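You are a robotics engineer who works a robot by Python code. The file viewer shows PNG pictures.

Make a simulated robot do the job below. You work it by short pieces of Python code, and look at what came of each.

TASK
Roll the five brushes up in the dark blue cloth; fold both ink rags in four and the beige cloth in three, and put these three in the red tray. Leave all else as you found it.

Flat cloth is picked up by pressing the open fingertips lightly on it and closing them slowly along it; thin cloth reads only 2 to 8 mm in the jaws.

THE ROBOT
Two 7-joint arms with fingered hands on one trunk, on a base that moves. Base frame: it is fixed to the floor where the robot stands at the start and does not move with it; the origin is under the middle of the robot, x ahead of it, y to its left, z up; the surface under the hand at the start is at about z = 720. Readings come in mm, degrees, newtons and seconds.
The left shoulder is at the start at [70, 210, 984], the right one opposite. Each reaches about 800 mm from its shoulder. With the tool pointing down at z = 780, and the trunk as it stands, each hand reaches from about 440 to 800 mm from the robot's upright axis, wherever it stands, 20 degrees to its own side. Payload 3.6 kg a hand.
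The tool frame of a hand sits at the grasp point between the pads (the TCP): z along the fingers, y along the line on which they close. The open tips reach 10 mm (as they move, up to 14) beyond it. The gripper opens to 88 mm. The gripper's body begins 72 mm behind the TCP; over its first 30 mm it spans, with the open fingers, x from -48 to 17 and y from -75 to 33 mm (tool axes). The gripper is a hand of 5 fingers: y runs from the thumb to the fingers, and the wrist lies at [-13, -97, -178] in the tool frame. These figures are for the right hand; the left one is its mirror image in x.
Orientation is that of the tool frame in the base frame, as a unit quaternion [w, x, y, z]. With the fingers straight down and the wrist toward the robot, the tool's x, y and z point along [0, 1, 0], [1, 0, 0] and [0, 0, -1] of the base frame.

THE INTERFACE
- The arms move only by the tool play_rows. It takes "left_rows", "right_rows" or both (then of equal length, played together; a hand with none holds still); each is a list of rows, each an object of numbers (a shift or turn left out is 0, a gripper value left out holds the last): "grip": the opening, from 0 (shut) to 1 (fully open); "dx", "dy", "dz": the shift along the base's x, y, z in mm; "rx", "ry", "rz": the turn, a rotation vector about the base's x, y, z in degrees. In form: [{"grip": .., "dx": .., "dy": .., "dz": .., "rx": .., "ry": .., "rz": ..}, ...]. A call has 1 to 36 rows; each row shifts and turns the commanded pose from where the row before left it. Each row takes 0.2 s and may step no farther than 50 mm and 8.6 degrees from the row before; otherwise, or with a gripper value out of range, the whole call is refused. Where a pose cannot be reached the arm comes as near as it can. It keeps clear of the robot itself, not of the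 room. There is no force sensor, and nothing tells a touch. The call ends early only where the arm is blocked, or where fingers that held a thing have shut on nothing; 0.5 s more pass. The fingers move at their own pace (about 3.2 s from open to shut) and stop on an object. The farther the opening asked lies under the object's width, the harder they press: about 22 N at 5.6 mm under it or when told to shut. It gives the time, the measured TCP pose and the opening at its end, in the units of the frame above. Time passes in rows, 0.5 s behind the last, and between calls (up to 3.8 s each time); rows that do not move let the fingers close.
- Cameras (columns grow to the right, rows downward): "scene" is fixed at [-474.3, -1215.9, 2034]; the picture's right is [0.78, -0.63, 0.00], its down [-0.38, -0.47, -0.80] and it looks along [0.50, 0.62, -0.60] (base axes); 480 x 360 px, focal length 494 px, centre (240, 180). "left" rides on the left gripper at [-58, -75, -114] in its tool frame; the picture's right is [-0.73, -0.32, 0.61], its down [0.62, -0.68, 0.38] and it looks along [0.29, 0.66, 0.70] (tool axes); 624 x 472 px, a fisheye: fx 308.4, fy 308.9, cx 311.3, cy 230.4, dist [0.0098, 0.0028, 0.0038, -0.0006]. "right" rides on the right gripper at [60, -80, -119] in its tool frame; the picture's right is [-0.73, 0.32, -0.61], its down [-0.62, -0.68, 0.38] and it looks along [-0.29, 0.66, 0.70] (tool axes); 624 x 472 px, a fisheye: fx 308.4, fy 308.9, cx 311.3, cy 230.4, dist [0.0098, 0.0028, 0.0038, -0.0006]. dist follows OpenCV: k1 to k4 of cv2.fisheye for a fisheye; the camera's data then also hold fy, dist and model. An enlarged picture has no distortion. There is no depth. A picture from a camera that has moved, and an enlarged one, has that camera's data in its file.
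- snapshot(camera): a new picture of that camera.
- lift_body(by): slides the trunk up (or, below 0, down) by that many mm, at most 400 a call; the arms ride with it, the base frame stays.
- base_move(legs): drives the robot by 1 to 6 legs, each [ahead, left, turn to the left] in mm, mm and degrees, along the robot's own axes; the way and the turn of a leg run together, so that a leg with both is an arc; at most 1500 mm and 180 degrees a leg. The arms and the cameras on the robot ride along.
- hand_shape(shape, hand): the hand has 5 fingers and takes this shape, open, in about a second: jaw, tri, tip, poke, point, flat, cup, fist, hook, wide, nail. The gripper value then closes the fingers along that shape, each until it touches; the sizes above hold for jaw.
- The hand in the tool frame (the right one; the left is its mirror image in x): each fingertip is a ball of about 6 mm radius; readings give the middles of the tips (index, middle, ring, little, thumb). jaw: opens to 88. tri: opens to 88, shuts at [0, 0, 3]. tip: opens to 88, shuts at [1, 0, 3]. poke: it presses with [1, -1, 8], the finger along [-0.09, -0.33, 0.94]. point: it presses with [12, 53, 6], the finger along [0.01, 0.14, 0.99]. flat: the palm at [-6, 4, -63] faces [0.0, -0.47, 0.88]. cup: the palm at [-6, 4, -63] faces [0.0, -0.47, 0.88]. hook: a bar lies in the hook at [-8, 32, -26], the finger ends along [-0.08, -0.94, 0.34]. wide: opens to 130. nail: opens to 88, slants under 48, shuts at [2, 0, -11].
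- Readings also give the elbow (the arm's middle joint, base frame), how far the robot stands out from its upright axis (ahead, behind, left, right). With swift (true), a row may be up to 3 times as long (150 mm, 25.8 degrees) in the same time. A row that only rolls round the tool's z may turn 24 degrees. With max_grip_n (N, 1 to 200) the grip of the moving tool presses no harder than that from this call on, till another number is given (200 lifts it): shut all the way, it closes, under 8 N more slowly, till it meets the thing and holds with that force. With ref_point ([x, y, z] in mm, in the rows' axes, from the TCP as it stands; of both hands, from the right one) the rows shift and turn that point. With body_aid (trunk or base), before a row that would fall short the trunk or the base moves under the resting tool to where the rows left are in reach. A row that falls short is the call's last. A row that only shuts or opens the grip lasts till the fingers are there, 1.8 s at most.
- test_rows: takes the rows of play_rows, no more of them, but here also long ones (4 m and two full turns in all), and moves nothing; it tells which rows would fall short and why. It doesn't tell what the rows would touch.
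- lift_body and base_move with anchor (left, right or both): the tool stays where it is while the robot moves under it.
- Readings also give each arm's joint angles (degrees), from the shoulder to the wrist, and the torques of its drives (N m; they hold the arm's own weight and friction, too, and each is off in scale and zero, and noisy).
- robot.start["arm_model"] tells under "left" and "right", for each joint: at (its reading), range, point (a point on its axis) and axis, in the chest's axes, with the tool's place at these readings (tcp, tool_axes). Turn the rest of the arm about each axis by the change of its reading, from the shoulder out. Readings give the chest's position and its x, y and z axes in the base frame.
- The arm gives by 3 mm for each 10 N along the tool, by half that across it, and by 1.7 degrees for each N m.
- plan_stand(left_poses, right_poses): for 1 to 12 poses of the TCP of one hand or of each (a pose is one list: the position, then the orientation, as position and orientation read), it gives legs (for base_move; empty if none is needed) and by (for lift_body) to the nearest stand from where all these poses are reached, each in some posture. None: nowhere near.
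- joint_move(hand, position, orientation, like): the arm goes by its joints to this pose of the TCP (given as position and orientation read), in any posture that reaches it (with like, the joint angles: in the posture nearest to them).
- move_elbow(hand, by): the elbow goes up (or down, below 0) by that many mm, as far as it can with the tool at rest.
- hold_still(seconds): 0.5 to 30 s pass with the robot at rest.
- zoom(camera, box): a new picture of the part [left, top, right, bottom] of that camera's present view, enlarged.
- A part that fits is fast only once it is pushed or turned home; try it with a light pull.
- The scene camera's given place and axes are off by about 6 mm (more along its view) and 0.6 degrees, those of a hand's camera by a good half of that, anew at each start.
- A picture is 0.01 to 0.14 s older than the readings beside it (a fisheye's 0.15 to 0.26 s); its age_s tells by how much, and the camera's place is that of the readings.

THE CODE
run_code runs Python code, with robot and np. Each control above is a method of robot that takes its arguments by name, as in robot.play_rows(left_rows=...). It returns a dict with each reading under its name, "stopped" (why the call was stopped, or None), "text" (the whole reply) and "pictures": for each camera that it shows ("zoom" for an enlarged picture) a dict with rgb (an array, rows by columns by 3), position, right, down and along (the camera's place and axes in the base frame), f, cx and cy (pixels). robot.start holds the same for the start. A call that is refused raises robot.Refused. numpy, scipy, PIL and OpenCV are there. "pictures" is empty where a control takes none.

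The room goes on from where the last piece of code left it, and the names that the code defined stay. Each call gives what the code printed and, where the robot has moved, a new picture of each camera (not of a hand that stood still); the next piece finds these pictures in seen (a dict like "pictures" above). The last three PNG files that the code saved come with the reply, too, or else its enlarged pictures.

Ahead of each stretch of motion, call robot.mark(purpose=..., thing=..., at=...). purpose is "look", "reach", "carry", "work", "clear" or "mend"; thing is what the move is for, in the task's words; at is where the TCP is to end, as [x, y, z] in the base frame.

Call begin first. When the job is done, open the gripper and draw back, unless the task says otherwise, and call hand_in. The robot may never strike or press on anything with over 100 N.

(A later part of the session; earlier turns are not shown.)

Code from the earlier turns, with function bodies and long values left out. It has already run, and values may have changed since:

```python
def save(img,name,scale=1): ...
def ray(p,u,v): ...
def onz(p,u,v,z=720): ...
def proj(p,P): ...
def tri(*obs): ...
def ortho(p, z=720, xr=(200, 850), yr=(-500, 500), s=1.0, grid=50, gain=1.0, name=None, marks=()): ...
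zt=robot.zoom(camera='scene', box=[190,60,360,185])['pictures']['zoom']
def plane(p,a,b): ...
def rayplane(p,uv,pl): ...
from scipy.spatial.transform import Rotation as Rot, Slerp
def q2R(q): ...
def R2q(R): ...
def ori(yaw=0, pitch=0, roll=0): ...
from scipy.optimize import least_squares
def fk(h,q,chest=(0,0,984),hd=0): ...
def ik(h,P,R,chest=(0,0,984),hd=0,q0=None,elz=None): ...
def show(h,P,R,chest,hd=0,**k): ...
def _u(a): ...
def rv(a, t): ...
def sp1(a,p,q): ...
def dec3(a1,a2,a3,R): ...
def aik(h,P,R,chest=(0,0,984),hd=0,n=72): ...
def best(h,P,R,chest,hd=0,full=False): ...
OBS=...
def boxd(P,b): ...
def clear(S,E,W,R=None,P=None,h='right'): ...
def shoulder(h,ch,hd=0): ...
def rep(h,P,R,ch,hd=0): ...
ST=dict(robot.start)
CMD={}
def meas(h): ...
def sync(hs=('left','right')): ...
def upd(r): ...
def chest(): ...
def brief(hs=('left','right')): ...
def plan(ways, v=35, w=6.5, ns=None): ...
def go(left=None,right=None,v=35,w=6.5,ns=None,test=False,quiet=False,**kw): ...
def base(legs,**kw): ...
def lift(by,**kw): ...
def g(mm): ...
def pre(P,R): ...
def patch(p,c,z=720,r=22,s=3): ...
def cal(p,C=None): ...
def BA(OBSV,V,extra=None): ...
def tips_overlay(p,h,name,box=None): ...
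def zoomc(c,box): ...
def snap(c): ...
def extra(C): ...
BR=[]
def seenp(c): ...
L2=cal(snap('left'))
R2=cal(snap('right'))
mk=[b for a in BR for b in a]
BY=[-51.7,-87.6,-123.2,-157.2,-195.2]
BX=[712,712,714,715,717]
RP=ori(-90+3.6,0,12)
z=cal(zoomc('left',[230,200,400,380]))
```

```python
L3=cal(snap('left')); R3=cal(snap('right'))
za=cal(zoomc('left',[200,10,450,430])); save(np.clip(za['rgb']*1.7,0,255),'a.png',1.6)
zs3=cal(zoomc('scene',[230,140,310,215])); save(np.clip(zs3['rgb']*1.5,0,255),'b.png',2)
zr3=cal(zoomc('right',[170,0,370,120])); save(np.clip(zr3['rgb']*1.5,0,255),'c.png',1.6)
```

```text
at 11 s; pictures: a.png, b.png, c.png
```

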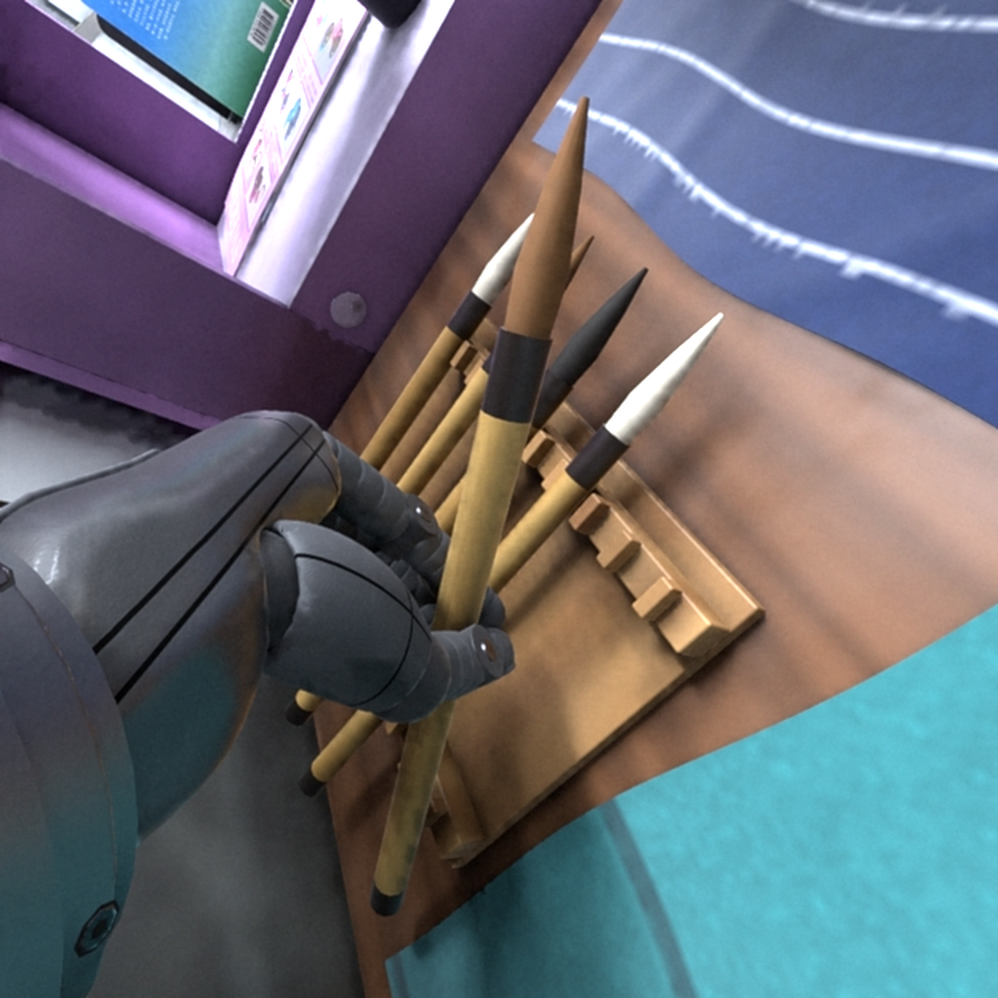

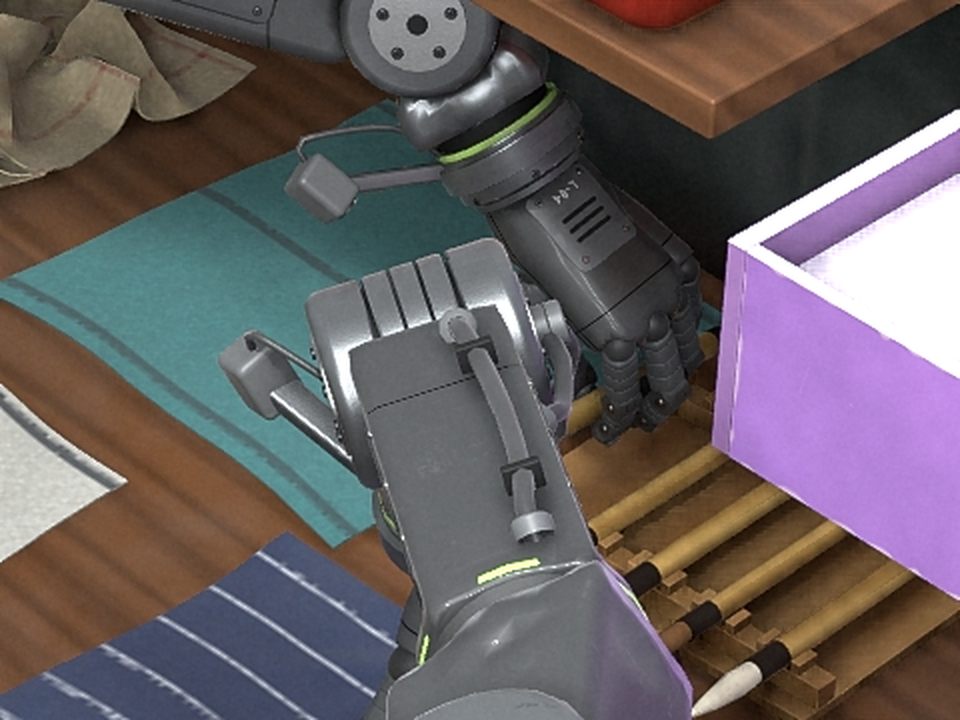

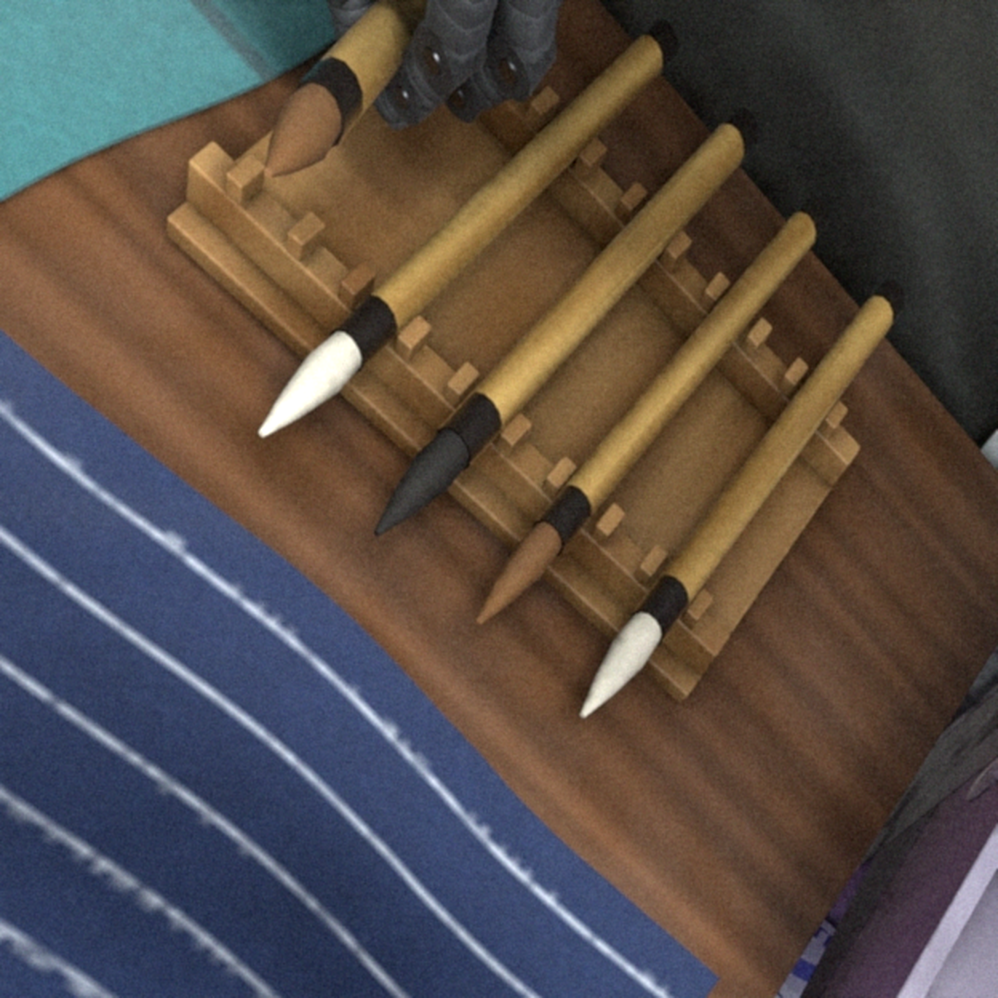

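```python
tip,e=tri((za,585/1.6,98/1.6),(zr3,268/1.6,177/1.6)); print(tip,e)
o,d=ray(za,386/1.6,905/1.6); b=(tip-o)@d; disc=b*b-(tip-o)@(tip-o)+241**2; end=o+d*(b+np.sqrt(disc)); print(end)
P,R=meas('left'); a=R.inv().apply(tip-P); b=R.inv().apply(end-P); u=_u(b-a); print(a,b,u*100,'at x=0',a-u*a[0]/u[0])
```

```text
[584.2 -93.8 815.4] [0.2, 0.2]
[798.4 -14.9 738. ]
[-96.2  33.1 -67.4] [101.1 -32.   54.9] [ 81.8 -27.   50.7] at x=0 [ 0.   1.4 -7.8]
at 11 s; pictures: none, as the robot has not moved
```

```python
AX=np.array([-np.sin(np.radians(2.5)),np.cos(np.radians(2.5)),0])
def align(R,u,t,frac=1.0):
    a=R.apply(u); n=np.cross(a,t); return Rot.from_rotvec(_u(n)*np.arctan2(np.linalg.norm(n),a@t)*frac)*R
for p in (-25,-15,-5):
    Rp=align(ori(2.5,p,12),u,AX); tp=Rp.apply(ST['left_fingertips']); c=Rp.apply([0,1.4,-7.8])
    print(p,rep('left',[440,-150,738],Rp,*chest()),'z axis',Rp.apply([0,0,1])*100,'tips z',tp[:,2],'tips x',tp[:,0],'brush',c, best('left',[440,-150,738],Rp,*chest(),full=True))
Rl=align(RP,u,_u([1,0.1,0]),0.8); print(rep('left',[640,-70,785],Rl,*chest()))
```

```text
-25 m16 (87, 'shelf') ez1131 z axis [-29.2  49.5 -81.8] tips z [-6.  -1.2  6.8 20.5  0.8] tips x [ 1.   8.7 11.9 19.1 -7.4] brush [ 3.5 -4.2  5.8] (array([ 122.,   -5., -131.,  107.,  103.,  -63.,   81.]), array([ 422.,    9., 1131.]), array([ 413., -205.,  932.]), 16)
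-15 m14 (94, 'shelf') ez1132 z axis [-14.6  50.2 -85.3] tips z [-5.7  0.4  8.9 23.6 -0.5] tips x [ 2.   8.8 10.5 15.2 -7.4] brush [ 2.4 -4.2  6.2] (array([ 123.,   -8., -130.,  111.,   94.,  -67.,   94.]), array([ 415.,   -4., 1132.]), array([ 380., -206.,  924.]), 14)
-5 m9 (81, 'table') ez1138 z axis [  0.4  50.8 -86.1] tips z [-5.3  1.9 10.8 26.1 -1.8] tips x [ 3.   8.6  8.8 10.9 -7.2] brush [ 1.3 -4.3  6.5] (array([ 125.,  -14., -131.,  114.,   88.,  -70.,  105.]), array([ 397.,  -30., 1138.]), array([ 349., -208.,  910.]), 9)
m41 (39, 'shelf') ez989
at 11 s; pictures: none, as the robot has not moved
```

```python
Rp=align(ori(2.5,-15,12),u,AX)
def mid(Ra,Rb,f=0.5): return Slerp([0,1],Rot.concatenate([Ra,Rb]))(f)
ws=[([660,-62,786],Rl),([560,-105,785],mid(Rl,Rp,0.35)),([445,-139,765],Rp),([438,-139,745],Rp)]
go(left=ws,test=True)
go(left=ws,v=[15,30,30,12])
L4=cal(snap('left')); R4=cal(snap('right'))
ortho(R4,z=748,xr=(300,620),yr=(-330,50),s=2.5,gain=1.3,name='a.png')
```

```text
n 18 max step 25 ['every row is in reach']
t 15.4 stopped None base [58.8, -77.4, -12.1] chest z 983.8
left [ 437.8 -139.3  743.3] off [-0.2 -0.3 -1.7] ang 0.2 gap 0.0 elb [437.0, 24.0, 1114.0] q [ 118.   -1. -124.  115.   88.  -76.   95.]
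at 15 s; pictures: scene, left, a.png
```

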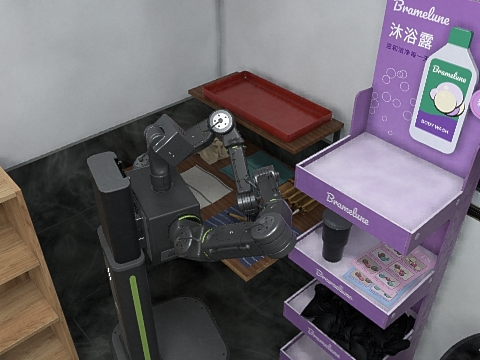

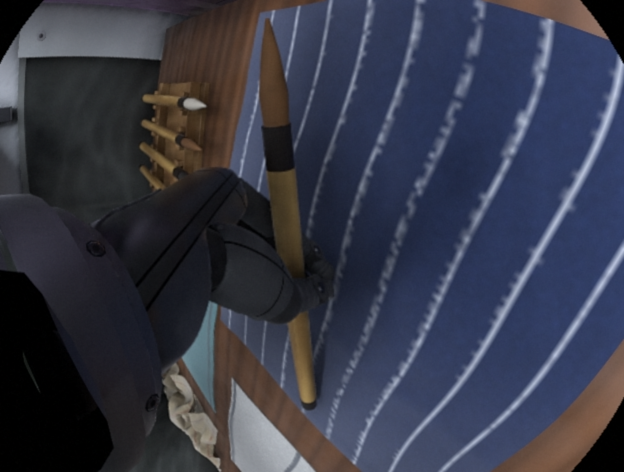

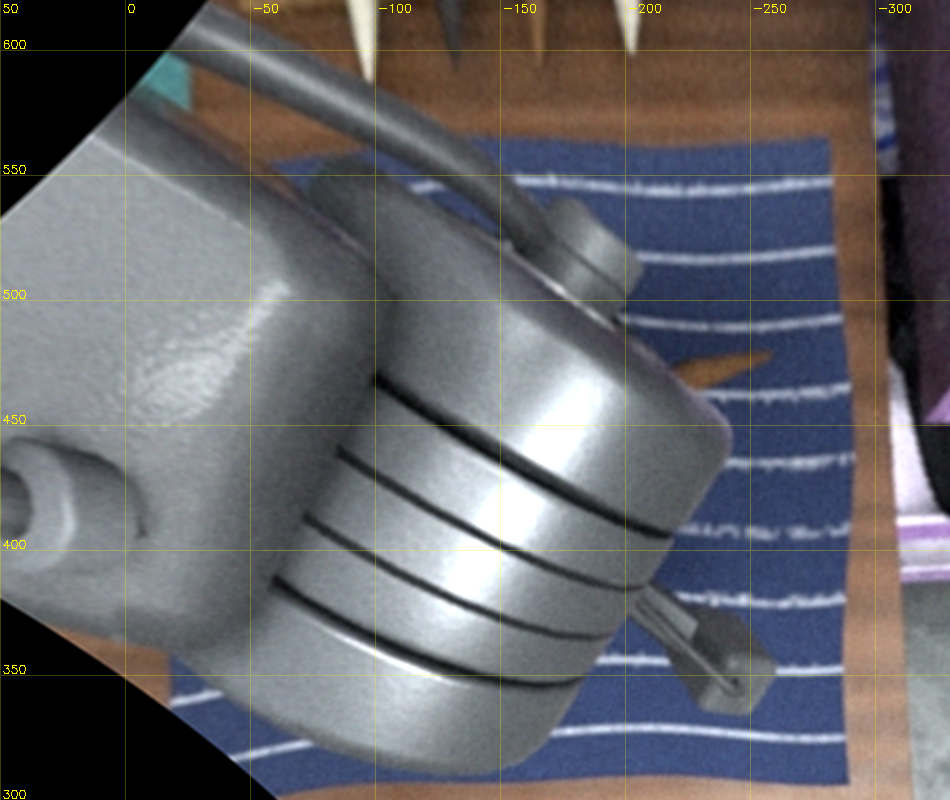

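```python
uvR=proj(R4,[478,-259,748])
def held(Lp,tipuv,enduv,other):
    tip,e=tri((Lp,*tipuv),other); o,d=ray(Lp,*enduv); b=(tip-o)@d; end=o+d*(b+np.sqrt(b*b-(tip-o)@(tip-o)+241**2))
    P,R=meas('left'); a=R.inv().apply(tip-P); b=R.inv().apply(end-P); u=_u(b-a); print('tip',tip,e,'end',end,'u',u*100,'at x=0',a-u*a[0]/u[0]); return (a+b)/2,u
c1,u=held(L4,(267.5,19),(309.5,406),(R4,*uvR)); print(ST['left_fingertips'])
for f in (1,):
    Rp2=align(CMD['left'][1],u,AX,f); print(np.degrees((Rp2*Rp.inv()).as_rotvec()),rep('left',[440,-140,738],Rp2,*chest()),Rp2.apply(c1),Rp2.apply(ST['left_fingertips'])[:,2])
```

```text
tip [ 462.8 -255.5  784.7] [1.4, 1.4] end [421.5 -24.9 728.3] u [ 63.5 -31.   70.8] at x=0 [  0.    3.5 -19.5]
[[-5.1, 4.5, 2.6], [8.6, 2.9, 2.0], [22.2, 3.1, -0.3], [35.2, 2.1, -9.6], [-0.3, -3.2, 0.6]]
[13.8  0.6 -7.6] m8 (75, 'table') ez1124 [ 4.1 -4.6 12.5] [-6.6  2.8 12.6 27.4  0.6]
at 15 s; pictures: none, as the robot has not moved
```

```python
Rq=Rot.from_rotvec([7,0,-6],degrees=True)*Rp
go(left=[([434,-141,736.5],Rq)],ns=[3],quiet=True)
robot.mark(purpose='clear',thing='first brush',at=[434,-141,736])
go(left=[(None,None,g(22))],ns=[1])
print(ST['left_fingertips'])
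```

```text
t 18.3 stopped None base [58.7, -77.4, -12.1] chest z 984.7
left [ 433.6 -141.5  736.5] off [-0.4 -0.5  0. ] ang 0.3 gap 22.8 elb [438.0, 6.0, 1097.0] q [ 115.   -4. -124.  112.   87.  -81.   89.]
[[-4.9, 15.3, 1.7], [9.1, 16.9, 2.5], [23.3, 16.4, -0.4], [36.1, 19.0, -9.5], [0.5, -17.0, 2.1]]
at 19 s; pictures: scene, left
```

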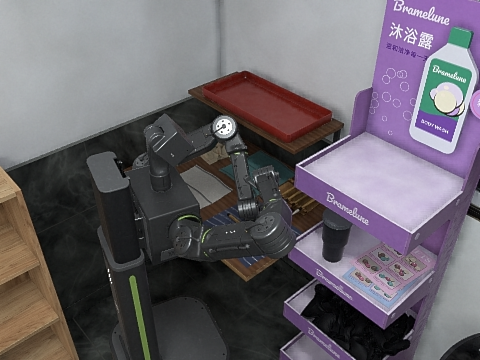

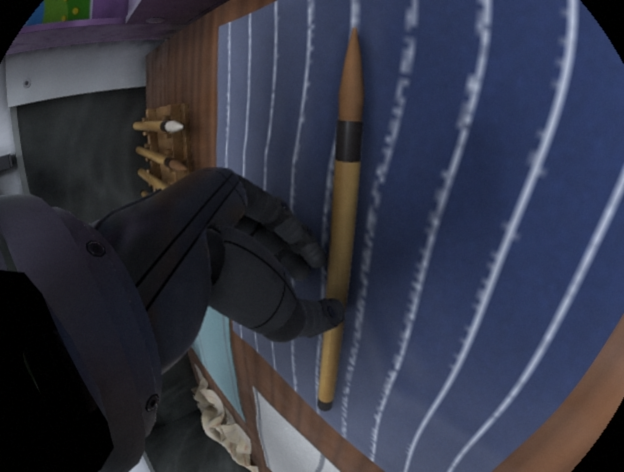

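```python
L5=cal(snap('left')); print('brush1',onz(L5,354,29,727),onz(L5,325,406,727))
def reach_brush(i,name):
    P0,R0_=CMD['left']; x,y=BX[i]+3,BY[i]
    robot.mark(purpose='reach',thing=name,at=[x,y,747.5])
    up=P0+np.array([0,0,25.])
    go(left=[(up,R0_),([560,(y-140)/2,780],mid(R0_,RP,0.6),g(25)),([675,y-2,776],RP),([x-1,y,766],),([x,y,747.5],)],v=[14,35,35,18,9])
reach_brush(1,'second brush')
```

```text
brush1 [ 437.7 -264.2  727. ] [420.4 -27.1 727. ]
t 23.2 stopped None base [58.7, -77.4, -12.1] chest z 985.2
left [715.2 -87.1 748.8] off [0.2 0.5 1.3] ang 0.3 gap 24.6 elb [467.0, 197.0, 989.0] q [  92.   34. -106.   70.  119.  -42.  -55.]
at 23 s; pictures: scene, left
```

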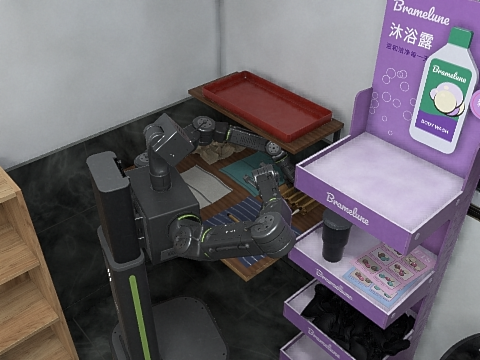

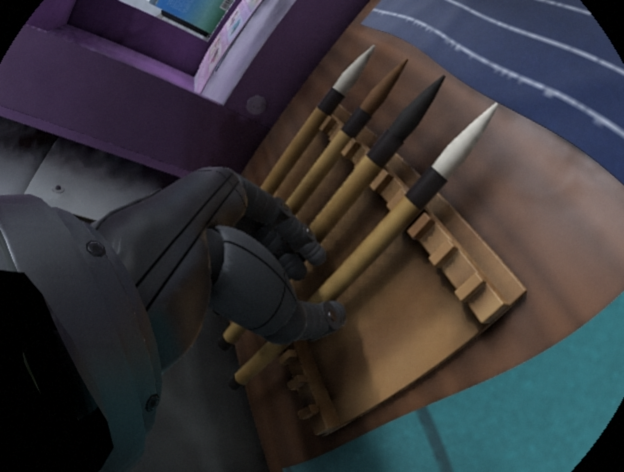

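```python
P0=CMD['left'][0]
go(left=[(P0+[0,0,-1.5],None,g(25)),(None,None,g(6.5))],ns=[1,1],max_grip_n=10)
print(ST['left_fingertips'])
robot.mark(purpose='carry',thing='second brush',at=[452,-143,735])
go(left=[(P0+[0,0,13],),(P0+[-25,-2,25],)],v=[8,20])
print(ST['left_fingertips'])
```

```text
t 25.0 stopped None base [58.8, -77.5, -12.1] chest z 985.0
left [715.1 -88.  744.7] off [ 0.1 -0.4 -1.3] ang 0.1 gap 11.3 elb [467.0, 196.0, 988.0] q [  92.   33. -106.   70.  119.  -42.  -55.]
[[-4.6, 8.3, 2.7], [8.7, 9.3, 2.3], [22.8, 7.3, -0.4], [36.6, 6.6, -9.5], [-0.2, -9.6, 0.3]]
t 26.4 stopped None base [58.7, -77.4, -12.1] chest z 985.0
left [690.6 -89.7 770.6] off [ 0.6 -0.1 -1.9] ang 0.2 gap 8.7 elb [460.0, 215.0, 1008.0] q [  97.   37. -108.   79.  115.  -42.  -47.]
[[-4.6, 8.3, 2.7], [10.5, 8.1, 2.5], [23.4, 4.3, -1.0], [36.0, 5.0, -10.2], [0.0, -10.6, 2.1]]
at 26 s; pictures: scene, left
```

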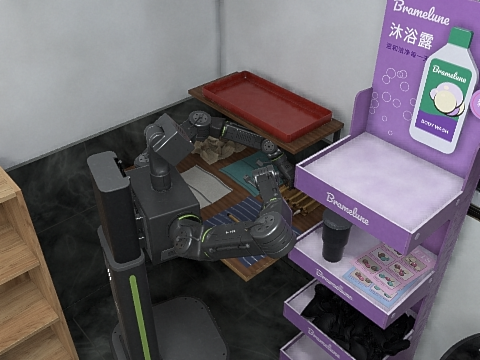

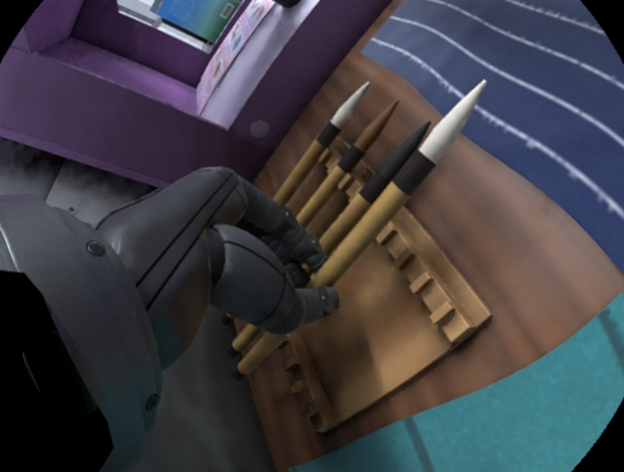

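```python
CMD['left']=(CMD['left'][0]+[0,0,-1.7],CMD['left'][1])
def held1(Lp,tipuv,enduv,y0=-0.8):
    P,R=meas('left'); o,d1=ray(Lp,*tipuv);_,d2=ray(Lp,*enduv); o=R.inv().apply(o-P);d1=R.inv().apply(d1);d2=R.inv().apply(d2)
    def f(s):
        a=o+s[0]*d1;b=o+s[1]*d2;u=b-a;c=a-u*a[0]/u[0]; return [np.linalg.norm(u)-241,c[1]-y0]
    s=least_squares(f,[130,220]).x; a=o+s[0]*d1;b=o+s[1]*d2;u=_u(b-a); print('u',u*100,'at0',a-u*a[0]/u[0],'mid',(a+b)/2); return (a+b)/2,u
L6=seenp('left'); c,u=held1(L6,(486,80),(238,375))
def place_brush(c,u,x,name,pitch=-20,dz=0):
    Rp=align(ori(2.5,pitch,12),u,AX); tp=Rp.apply(ST['left_fingertips']); cc=Rp.apply(c)
    z=721+6.5-tp[:,2].min()+1.2+dz; T=np.array([x-cc[0],-144-cc[1],z]); print('T',T,'brush z',z+cc[2],'tips x',tp[:,0]-cc[0],'tips z',z+tp[:,2],rep('left',T,Rp,*chest()))
    P0,R0_=CMD['left']; robot.mark(purpose='carry',thing=name,at=T.round(0).tolist())
    go(left=[([645,P0[1]-4,776],R0_),([565,(P0[1]+T[1])/2,778],mid(R0_,Rp,0.4)),(T+[5,0,28],Rp),(T,Rp),(T,Rp)],ns=[2,6,8,3,1])
place_brush(c,u,450,'second brush')
```

```text
u [95.3  0.6 30.2] at0 [ 0.  -0.8  0.7] mid [-3.3 -0.8 -0.3]
T [ 450.8 -140.7  735.3] brush z 734.8919953070705 tips x [ 7.5  8.2  6.5 11.  -9.8] tips z [728.7 733.3 741.4 753.  737. ] m15 (82, 'shelf') ez1133
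t 30.7 stopped None base [58.8, -77.4, -12.1] chest z 984.4
left [ 450.9 -141.6  735.7] off [ 0.1 -0.9  0.4] ang 0.3 gap 5.1 elb [450.0, 53.0, 1102.0] q [ 115.    5. -125.  110.   94.  -73.  105.]
at 31 s; pictures: scene, left
```

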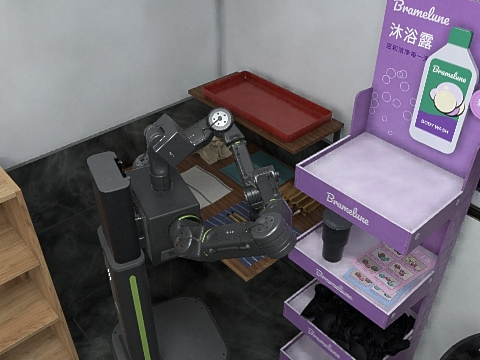

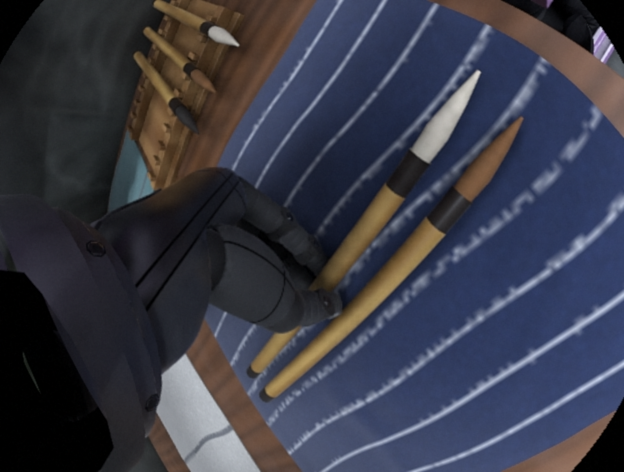

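```python
def release_brush(name):
    P0=CMD['left'][0]; robot.mark(purpose='clear',thing=name,at=(P0+[2,0,0]).round(0).tolist())
    go(left=[(P0+[2,0,0.5],None,g(17)),(None,None,g(17))],ns=[2,1],quiet=True)
    return cal(snap('left'))
def reach_brush(i,name,z):
    P0,R0_=CMD['left']; x,y=BX[i]+5,BY[i]
    robot.mark(purpose='reach',thing=name,at=[x,y,z])
    up=P0+np.array([0,0,22.])
    go(left=[(up,R0_),([560,(y-140)/2,778],mid(R0_,RP,0.6),g(25)),([678,y-2,774],RP),([x-1,y,765],),([x,y,z],),([x,y,z],)],ns=[2,9,6,2,2,1])
Lr=release_brush('second brush'); ortho(Lr,z=727,xr=(380,600),yr=(-300,20),s=2.5,gain=1.5,name='a.png')
reach_brush(2,'third brush',746.5)
```

```text
t 36.6 stopped None base [58.7, -77.4, -12.1] chest z 982.3
left [ 719.1 -123.8  748.3] off [ 0.1 -0.6  1.8] ang 0.1 gap 25.1 elb [475.0, 165.0, 984.0] q [  92.   27. -105.   64.  118.  -43.  -53.]
at 37 s; pictures: scene, left, a.png
```

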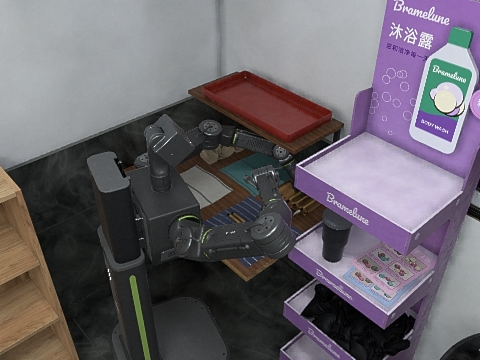

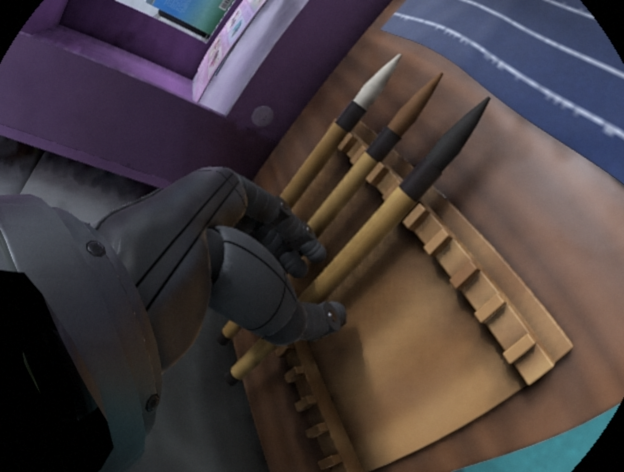

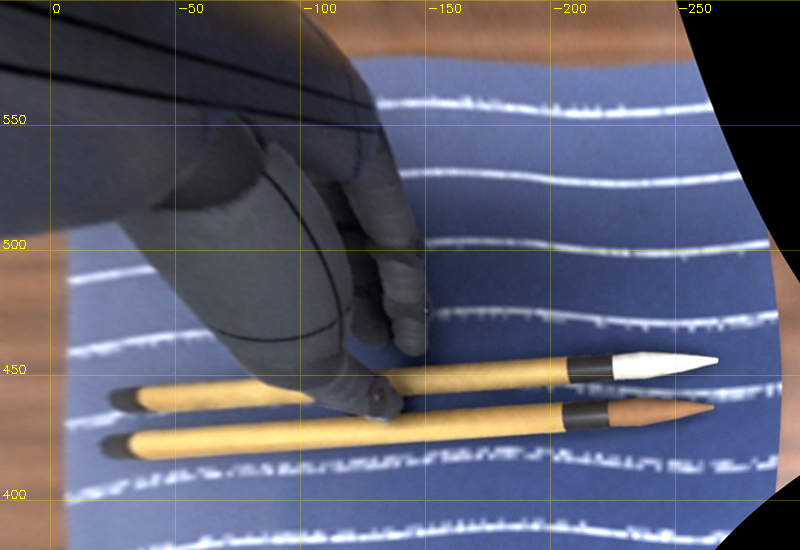

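```python
def grab_brush(name,gap,dz=0):
    P0=CMD['left'][0]+[0,0,dz]
    go(left=[(P0,None,g(25)),(None,None,g(gap))],ns=[1,1],max_grip_n=10)
    robot.mark(purpose='carry',thing=name,at=[470,-143,735])
    go(left=[(P0+[0,0,13],),(P0+[-25,-2,25],)],v=[8,20])
    print(ST['left_fingertips'])
grab_brush('third brush',8,-0.5)
```

```text
t 38.2 stopped None base [58.8, -77.4, -12.1] chest z 982.2
left [ 719.5 -123.7  746.1] off [ 0.5 -0.5  0.1] ang 0.3 gap 8.7 elb [475.0, 165.0, 983.0] q [  92.   27. -105.   64.  118.  -43.  -53.]
t 39.6 stopped None base [58.7, -77.4, -12.1] chest z 982.7
left [ 694.  -125.2  770.3] off [ 0.   0.  -0.7] ang 0.3 gap 8.1 elb [470.0, 183.0, 1008.0] q [  97.   31. -109.   75.  116.  -41.  -45.]
[[-5.0, 9.5, 4.1], [8.9, 10.3, 2.9], [22.8, 7.5, -0.4], [35.9, 6.1, -9.9], [-0.2, -11.6, 1.8]]
at 40 s; pictures: scene, left
```

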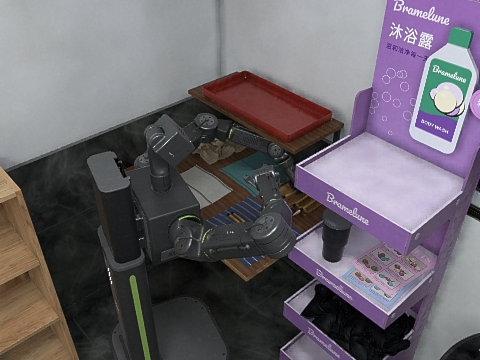

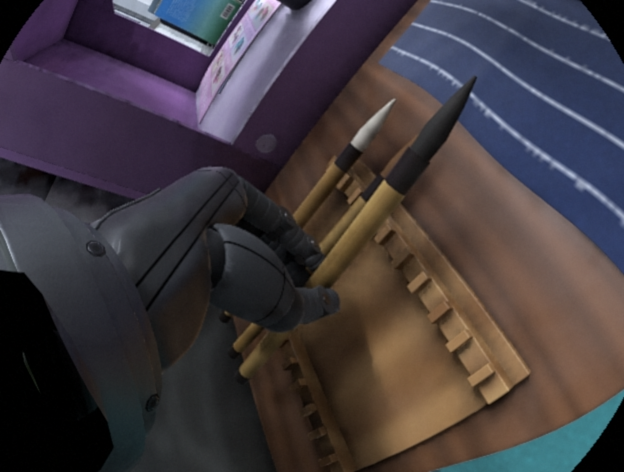

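```python
c,u=held1(seenp('left'),(475,75),(241,377))
AX=np.array([-np.sin(np.radians(3.5)),np.cos(np.radians(3.5)),0])
place_brush(c,u,468,'third brush')
Lr=release_brush('third brush'); ortho(Lr,z=727,xr=(380,600),yr=(-300,20),s=2.5,gain=1.5,name='a.png')
reach_brush(3,'fourth brush',745.5)
```

```text
u [94.1 -0.2 33.8] at0 [ 0.  -0.8 -0.6] mid [-1.  -0.8 -1. ]
T [ 468.5 -142.7  737.2] brush z 738.0040407638297 tips x [  7.7   9.7   9.   11.7 -11. ] tips z [728.7 733.9 742.2 755.2 739.5] m15 (79, 'shelf') ez1126
t 44.0 stopped None base [58.8, -77.4, -12.1] chest z 983.5
left [ 468.7 -143.   737.6] off [ 0.2 -0.3  0.4] ang 0.3 gap 5.3 elb [450.0, 48.0, 1099.0] q [ 115.    4. -125.  106.   96.  -74.  100.]
t 49.0 stopped stopped in row 18 (left hand): the arm was blocked; the commanded pose is now the measured one base [58.7, -77.4, -12.1] chest z 984.2
left [ 641.6 -158.4  776.2] off [-78.4  -1.2  30.7] ang 10.6 gap 23.0 elb [467.0, 169.0, 1048.0] q [ 106.   27. -117.   89.   99.  -36.   -9.]
t: 49.0
left_position: [641.6, -158.4, 776.2]
left_orientation: [-0.037, 0.988, 0.116, 0.089]
left_finger_gap: 23.0
left_shape: jaw
left_fingertips: [[-4.4, 17.9, 2.3], [8.6, 17.5, 3.4], [22.9, 19.3, 0.1], [36.0, 20.7, -9.0], [0.1, -18.7, 3.2]]
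left_joint angles: [105.6, 27.4, -117.4, 88.9, 98.8, -35.7, -8.6]
left_joint torques: [13.26, -0.77, 6.29, -1.82, 0.0, 0.33, -0.03]
left_elbow: [467.0, 169.0, 1048.0]
right_position: [381.9, -300.5, 910.7]
right_orientation: [-0.123, 0.697, 0.696, -0.121]
right_finger_gap: 87.6
right_shape: jaw
right_fingertips: [[4.3, 48.4, 1.6], [-9.4, 50.5, 2.3], [-23.2, 50.0, -0.6], [-35.8, 48.6, -15.6], [-0.4, -50.5, 1.2]]
right_joint angles: [142.6, 50.6, -119.7, 132.4, 107.0, -71.6, 62.2]
right_joint torques: [8.98, -4.41, 5.38, -1.45, -0.21, -0.16, -0.19]
right_elbow: [175.0, -546.0, 1146.0]
left joints allow a turn about the tool's z of: [60.0, -10.0]
trunk travel left (down, up): [-520.0, 420.0]
robot x, y, heading: [58.7, -77.4, -12.1]
stands out: [640.0, 270.0, 400.0, 500.0]
chest position: [61.1, -80.8, 984.2]
chest axes: [[0.9778, -0.2094, -0.0026], [0.2094, 0.9778, 0.0004], [0.0025, -0.0009, 1.0]]
stopped in row 18 (left hand): the arm was blocked; the commanded pose is now the measured one
Traceback (most recent call last):
  File "code37", line 6, in <module>
    reach_brush(3,'fourth brush',745.5)
    ~~~~~~~~~~~^^^^^^^^^^^^^^^^^^^^^^^^
  File "code35", line 10, in reach_brush
    go(left=[(up,R0_),([560,(y-140)/2,778],mid(R0_,RP,0.6),g(25)),([678,y-2,774],RP),([x-1,y,765],),([x,y,z],),([x,y,z],)],ns=[2,9,6,2,2,1])
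    ~~^^^^^^^^^^^^^^^^^^^^^^^^^^^^^^^^^^^^^^^^^^^^^^^^^^^^^^^^^^^^^^^^^^^^^^^^^^^^^^^^^^^^^^^^^^^^^^^^^^^^^^^^^^^^^^^^^^^^^^^^^^^^^^^^^^^^^^
  File "code17", line 51, in go
    print(r['text']); sync(tuple(ways)); raise RuntimeError('stopped')
                                         ^^^^^^^^^^^^^^^^^^^^^^^^^^^^^
RuntimeError: stopped
at 49 s; pictures: scene, left, a.png
```

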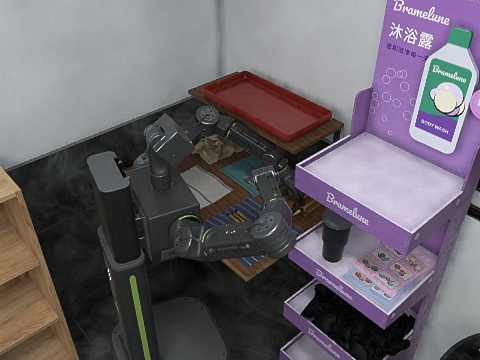

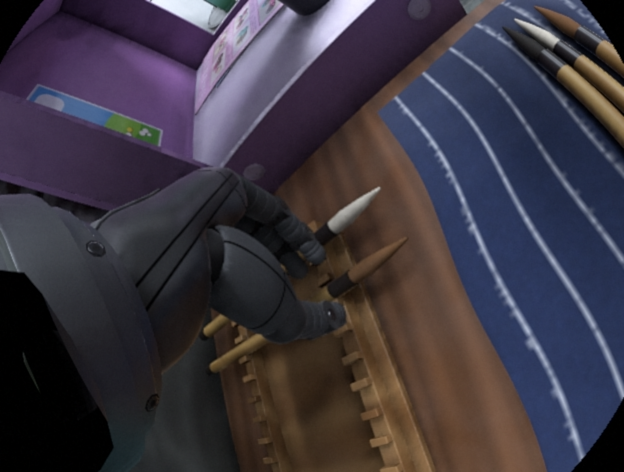

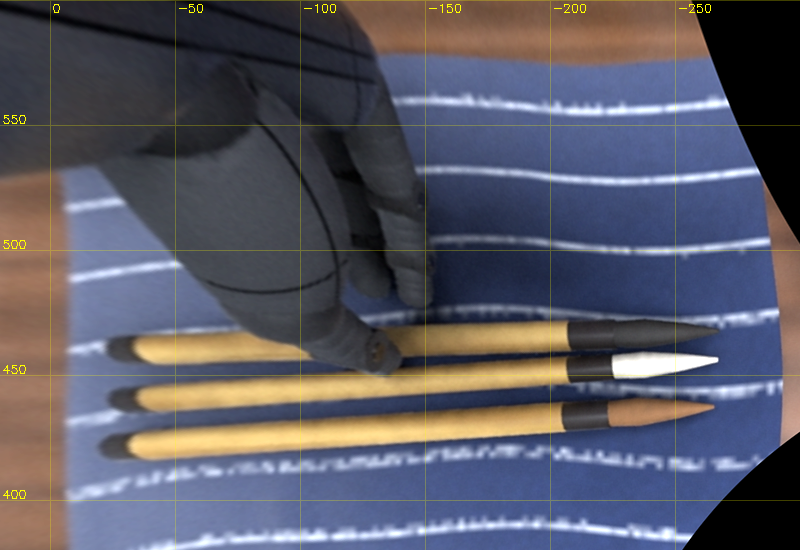

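```python
def armclear(h):
    ch,hd=chest(); p,T,pts=fk(h,ST[h+'_joint angles'],ch,hd); P,R=meas(h); return clear(pts[1],pts[3],pts[5],R,P,h),pts[3],pts[5]
print(armclear('left'))
a=zoomc('scene',[190,60,360,185]); save(np.hstack([a['rgb'],zt['rgb']]),'a.png',1.5)
a=zoomc('scene',[180,95,300,185]); save(np.clip(a['rgb']*1.5,0,255),'b.png',2)
```

```text
((7, 'shelf'), array([ 467. ,  170.9, 1048.8]), array([598.5, -75.2, 960.8]))
at 49 s; pictures: a.png, b.png
```

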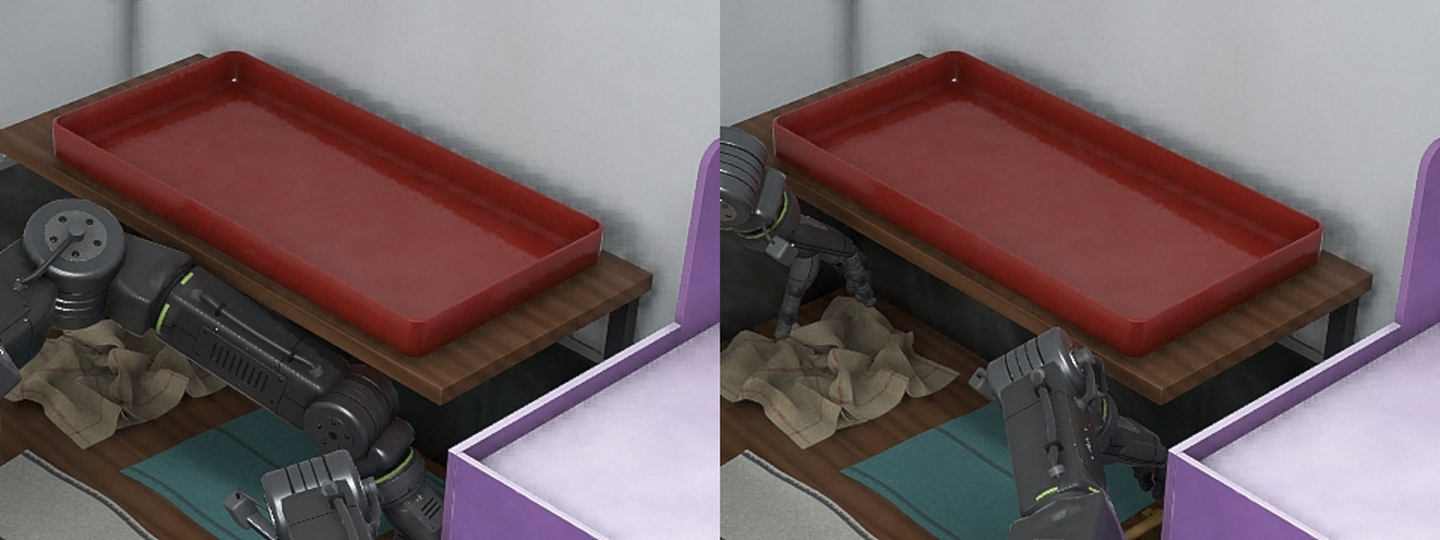

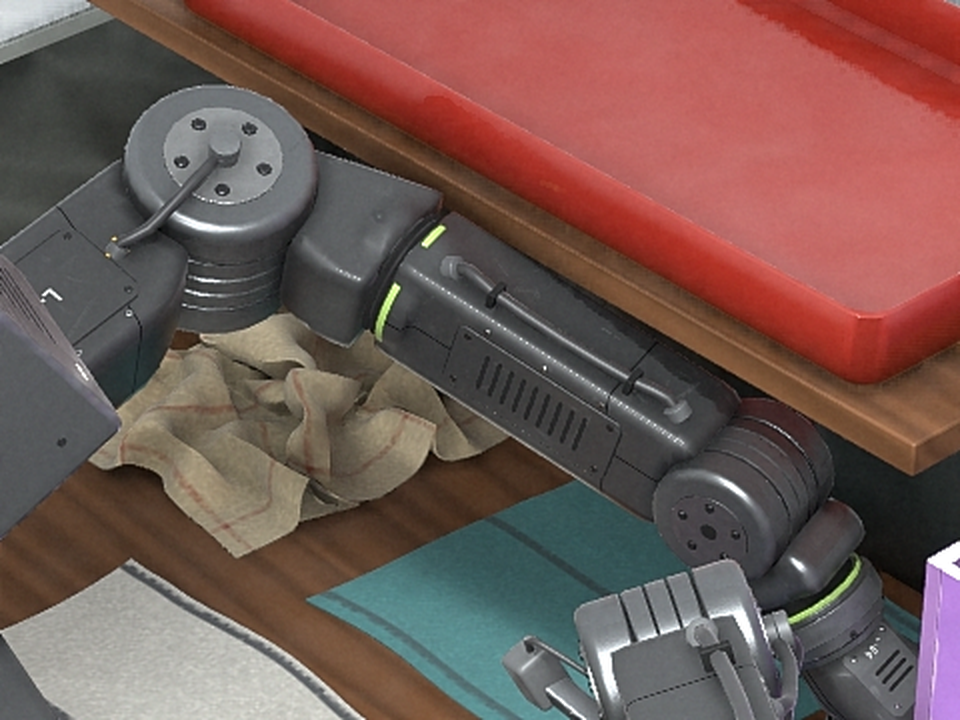

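```python
robot.mark(purpose='mend',thing='fourth brush',at=[642,-158,776])
r=robot.move_elbow(hand='left',by=-85); upd(r); brief(('left',)); print(armclear('left'))
x,y,z=BX[3]+5,BY[3],745.0
robot.mark(purpose='reach',thing='fourth brush',at=[x,y,z])
go(left=[([685,y-2,768],RP,g(25)),([x-1,y,763],),([x,y,z],),([x,y,z],)],ns=[3,2,2,1]); print(armclear('left'))
```

```text
t 50.2 stopped None base [58.8, -77.4, -12.1] chest z 985.6
left [ 641.7 -158.7  776.3] off [ 0.1 -0.3  0.1] ang 0.0 gap 23.0 elb [470.0, 185.0, 963.0] q [ 85.  31. -88.  89.  80. -55.  -9.]
((29, 'shelf'), array([469.7, 187. , 964.2]), array([598.3, -75.8, 961.5]))
t 52.1 stopped None base [58.8, -77.4, -12.1] chest z 985.7
left [ 719.8 -156.9  745.9] off [-0.2  0.3  0.9] ang 0.3 gap 23.0 elb [473.0, 139.0, 933.0] q [ 79.  22. -80.  60.  95. -54. -48.]
((65, 'shelf'), array([473.6, 141. , 933.6]), array([687.8, -58.2, 926.1]))
at 52 s; pictures: scene, left
```

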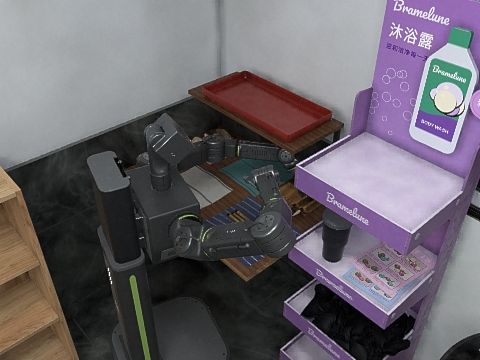

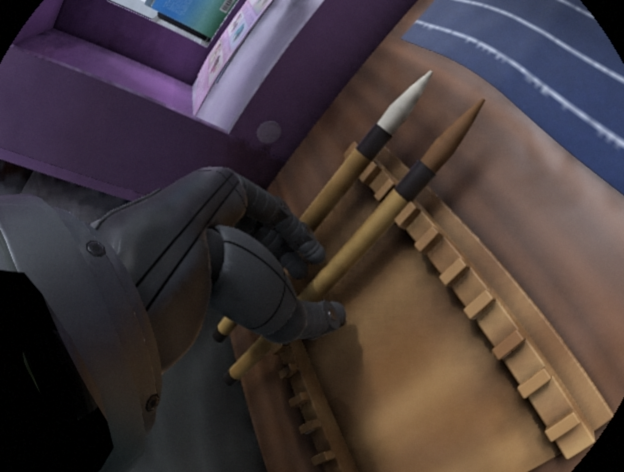

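```python
def grab_brush(name,gap,dz=0):
    P0=CMD['left'][0]+[0,0,dz]
    go(left=[(P0,None,g(23)),(None,None,g(gap))],ns=[1,1],max_grip_n=10)
    robot.mark(purpose='carry',thing=name,at=[490,-143,735])
    go(left=[(P0+[0,0,12],),(P0+[-25,-2,21],)],v=[8,20])
    print(ST['left_fingertips'],armclear('left'))
grab_brush('fourth brush',6.5,0.5)
```

```text
t 53.6 stopped None base [58.8, -77.4, -12.1] chest z 985.6
left [ 720.1 -157.   745.8] off [0.1 0.2 0.3] ang 0.3 gap 9.9 elb [473.0, 139.0, 933.0] q [ 79.  22. -80.  60.  95. -54. -48.]
t 55.0 stopped None base [58.7, -77.4, -12.1] chest z 985.6
left [ 695.3 -159.   766.8] off [0.3 0.2 0.3] ang 0.3 gap 9.0 elb [472.0, 159.0, 941.0] q [ 80.  26. -80.  70.  92. -55. -39.]
[[-4.6, 9.4, 2.7], [10.3, 9.2, 3.7], [23.0, 5.8, 0.6], [36.4, 6.8, -9.6], [1.2, -8.9, 2.5]] ((44, 'shelf'), array([472.4, 161.5, 942.5]), array([662.4, -60.9, 947.3]))
at 55 s; pictures: scene, left
```

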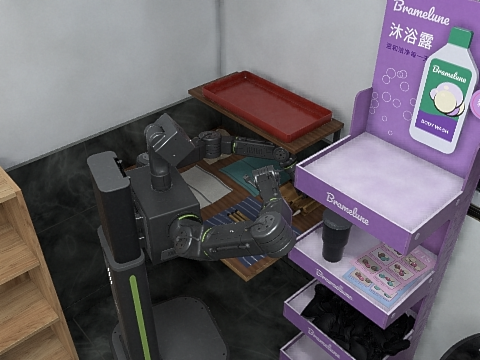

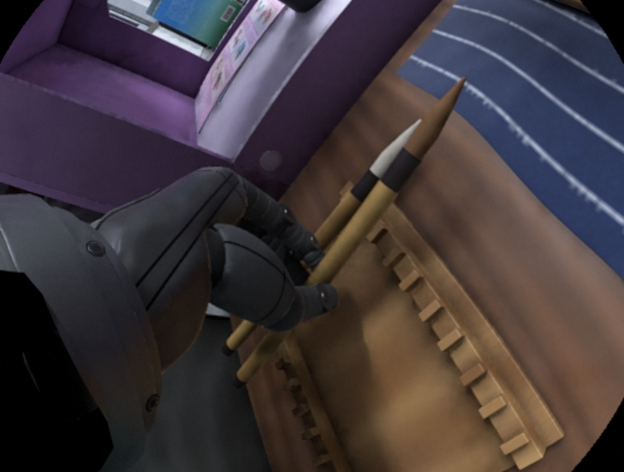

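```python
c,u=held1(seenp('left'),(464,77),(238,384),0)
def place_brush(c,u,x,name,pitch=-20,dz=0):
    Rp=align(ori(2.5,pitch,12),u,AX); tp=Rp.apply(ST['left_fingertips']); cc=Rp.apply(c)
    z=721+6.5-tp[:,2].min()+1.2+dz; T=np.array([x-cc[0],-144-cc[1],z]); print('T',T,'brush z',z+cc[2],'tips z',z+tp[:,2],rep('left',T,Rp,*chest()))
    P0,R0_=CMD['left']; robot.mark(purpose='carry',thing=name,at=T.round(0).tolist())
    Rl=align(R0_,u,_u([1,0.06,0]))
    ws=[([655,P0[1]-3,770],Rl),([540,(P0[1]+T[1])/2,770],mid(Rl,Rp,0.25)),(T+[3,0,26],Rp),(T,Rp),(T,Rp)]
    go(left=ws,ns=[2,5,11,3,1]); print(armclear('left'))
place_brush(c,u,485,'fourth brush')
```

```text
u [94.8 -5.  31.4] at0 [ 0.  -0.  -0.8] mid [ 1.1 -0.1 -0.5]
T [ 484.8 -144.9  735.6] brush z 736.3805887181172 tips z [728.7 732.  739.5 752.1 736.8] m15 (62, 'shelf') ez1112
t 59.8 stopped None base [58.8, -77.4, -12.1] chest z 984.3
left [ 484.5 -145.   736.2] off [-0.3 -0.1  0.6] ang 0.4 gap 9.2 elb [457.0, 63.0, 1089.0] q [ 113.    7. -124.  105.   92.  -73.   96.]
((49, 'shelf'), array([ 456.8,   65.4, 1090. ]), array([ 452.3, -182.5,  934.7]))
at 60 s; pictures: scene, left
```

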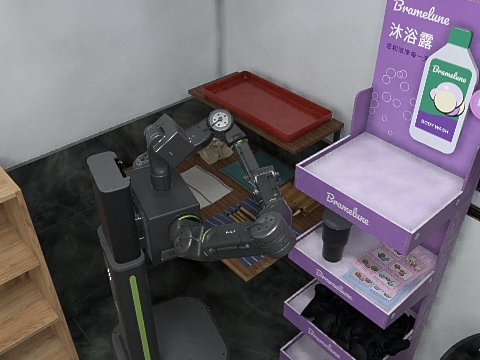

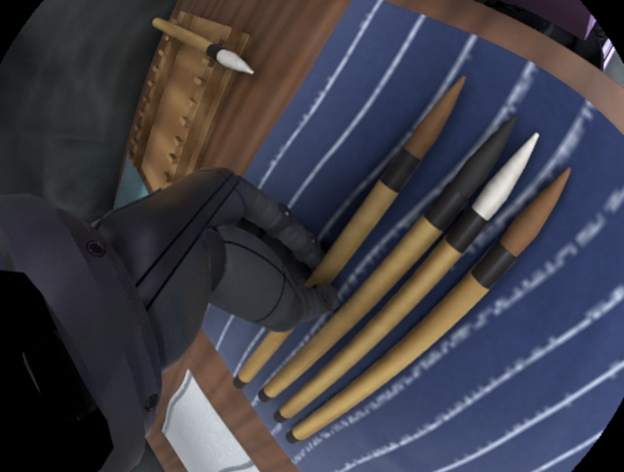

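```python
Lr=release_brush('fourth brush'); ortho(Lr,z=727,xr=(380,600),yr=(-300,20),s=2.5,gain=1.5,name='a.png')
P0,R0_=CMD['left']; x,y,z=BX[4]+5,BY[4],746.5
robot.mark(purpose='reach',thing='fifth brush',at=[x,y,z])
go(left=[(P0+[0,0,22],R0_),([555,-190,766],RP,g(25))],ns=[2,14]); print(armclear('left'))
ez=ST['left_elbow'][2]
if ez>990:
    r=robot.move_elbow(hand='left',by=float(965-ez)); upd(r); brief(('left',)); print(armclear('left'))
go(left=[([690,y-2,767],RP,g(25)),([x-1,y,762],),([x,y,z],),([x,y,z],)],ns=[5,2,2,1]); print(armclear('left'))
```

```text
t 64.8 stopped None base [58.8, -77.4, -12.1] chest z 983.4
left [ 555.1 -190.3  766.2] off [ 0.1 -0.3  0.2] ang 0.2 gap 26.5 elb [462.0, 163.0, 1070.0] q [ 111.   26. -123.  106.   86.  -26.    6.]
((40, 'shelf'), array([ 462.1,  165.2, 1071.4]), array([522.3, -91.8, 945.1]))
t 66.2 stopped None base [58.8, -77.4, -12.1] chest z 984.8
left [ 555.  -190.6  766.2] off [ 0.  -0.6  0.2] ang 0.3 gap 26.5 elb [468.0, 193.0, 970.0] q [ 87.  33. -94. 106.  74. -48.  -0.]
((56, 'shelf'), array([468.1, 194.7, 970.5]), array([521.7, -91.8, 945.2]))
t 68.5 stopped None base [58.8, -77.4, -12.1] chest z 984.8
left [ 722.5 -195.8  747.1] off [ 0.5 -0.6  0.6] ang 0.2 gap 26.5 elb [476.0, 101.0, 940.0] q [ 81.  15. -83.  52.  98. -53. -48.]
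((63, 'shelf'), array([476. , 102.9, 940.9]), array([689.1, -97.1, 927.1]))
at 68 s; pictures: scene, left, a.png
```

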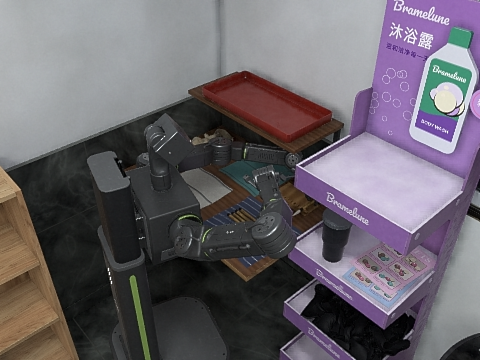

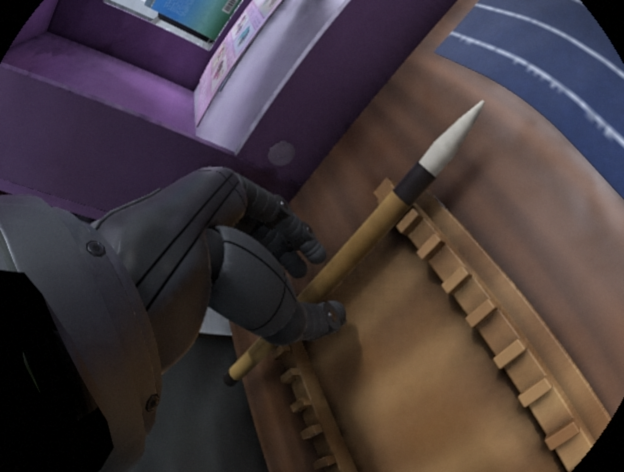

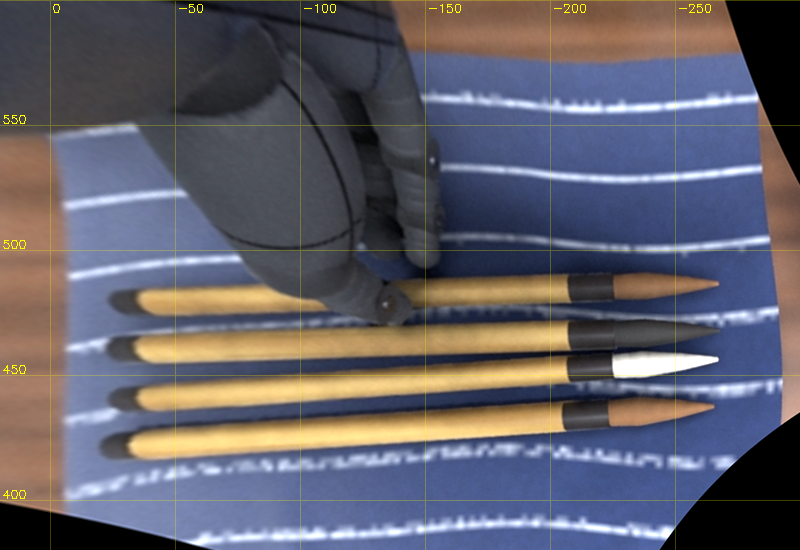

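```python
def grab_brush(name,gap,dz=0):
    P0=CMD['left'][0]+[0,0,dz]
    go(left=[(None,None,g(gap))],ns=[1],max_grip_n=10)
    robot.mark(purpose='carry',thing=name,at=[503,-143,735])
    go(left=[(P0+[0,0,12],),(P0+[-25,-2,21],)],v=[8,20])
    print(ST['left_fingertips'],armclear('left'))
grab_brush('fifth brush',8,0)
```

```text
t 70.5 stopped None base [58.8, -77.4, -12.1] chest z 984.9
left [ 722.1 -195.7  747. ] off [ 0.1 -0.5  0.5] ang 0.2 gap 8.7 elb [476.0, 102.0, 940.0] q [ 81.  16. -83.  53.  98. -52. -48.]
t 71.9 stopped None base [58.7, -77.4, -12.1] chest z 984.5
left [ 696.8 -197.4  767.3] off [-0.2 -0.2 -0.2] ang 0.3 gap 7.4 elb [478.0, 126.0, 955.0] q [ 84.  20. -87.  64.  96. -51. -38.]
[[-6.4, 9.4, 3.2], [8.9, 9.6, 4.1], [22.4, 4.9, 0.1], [35.7, 3.7, -10.3], [0.2, -14.4, 2.7]] ((44, 'shelf'), array([477.6, 127.6, 956.2]), array([662.8, -98.7, 947.3]))
at 72 s; pictures: scene, left
```

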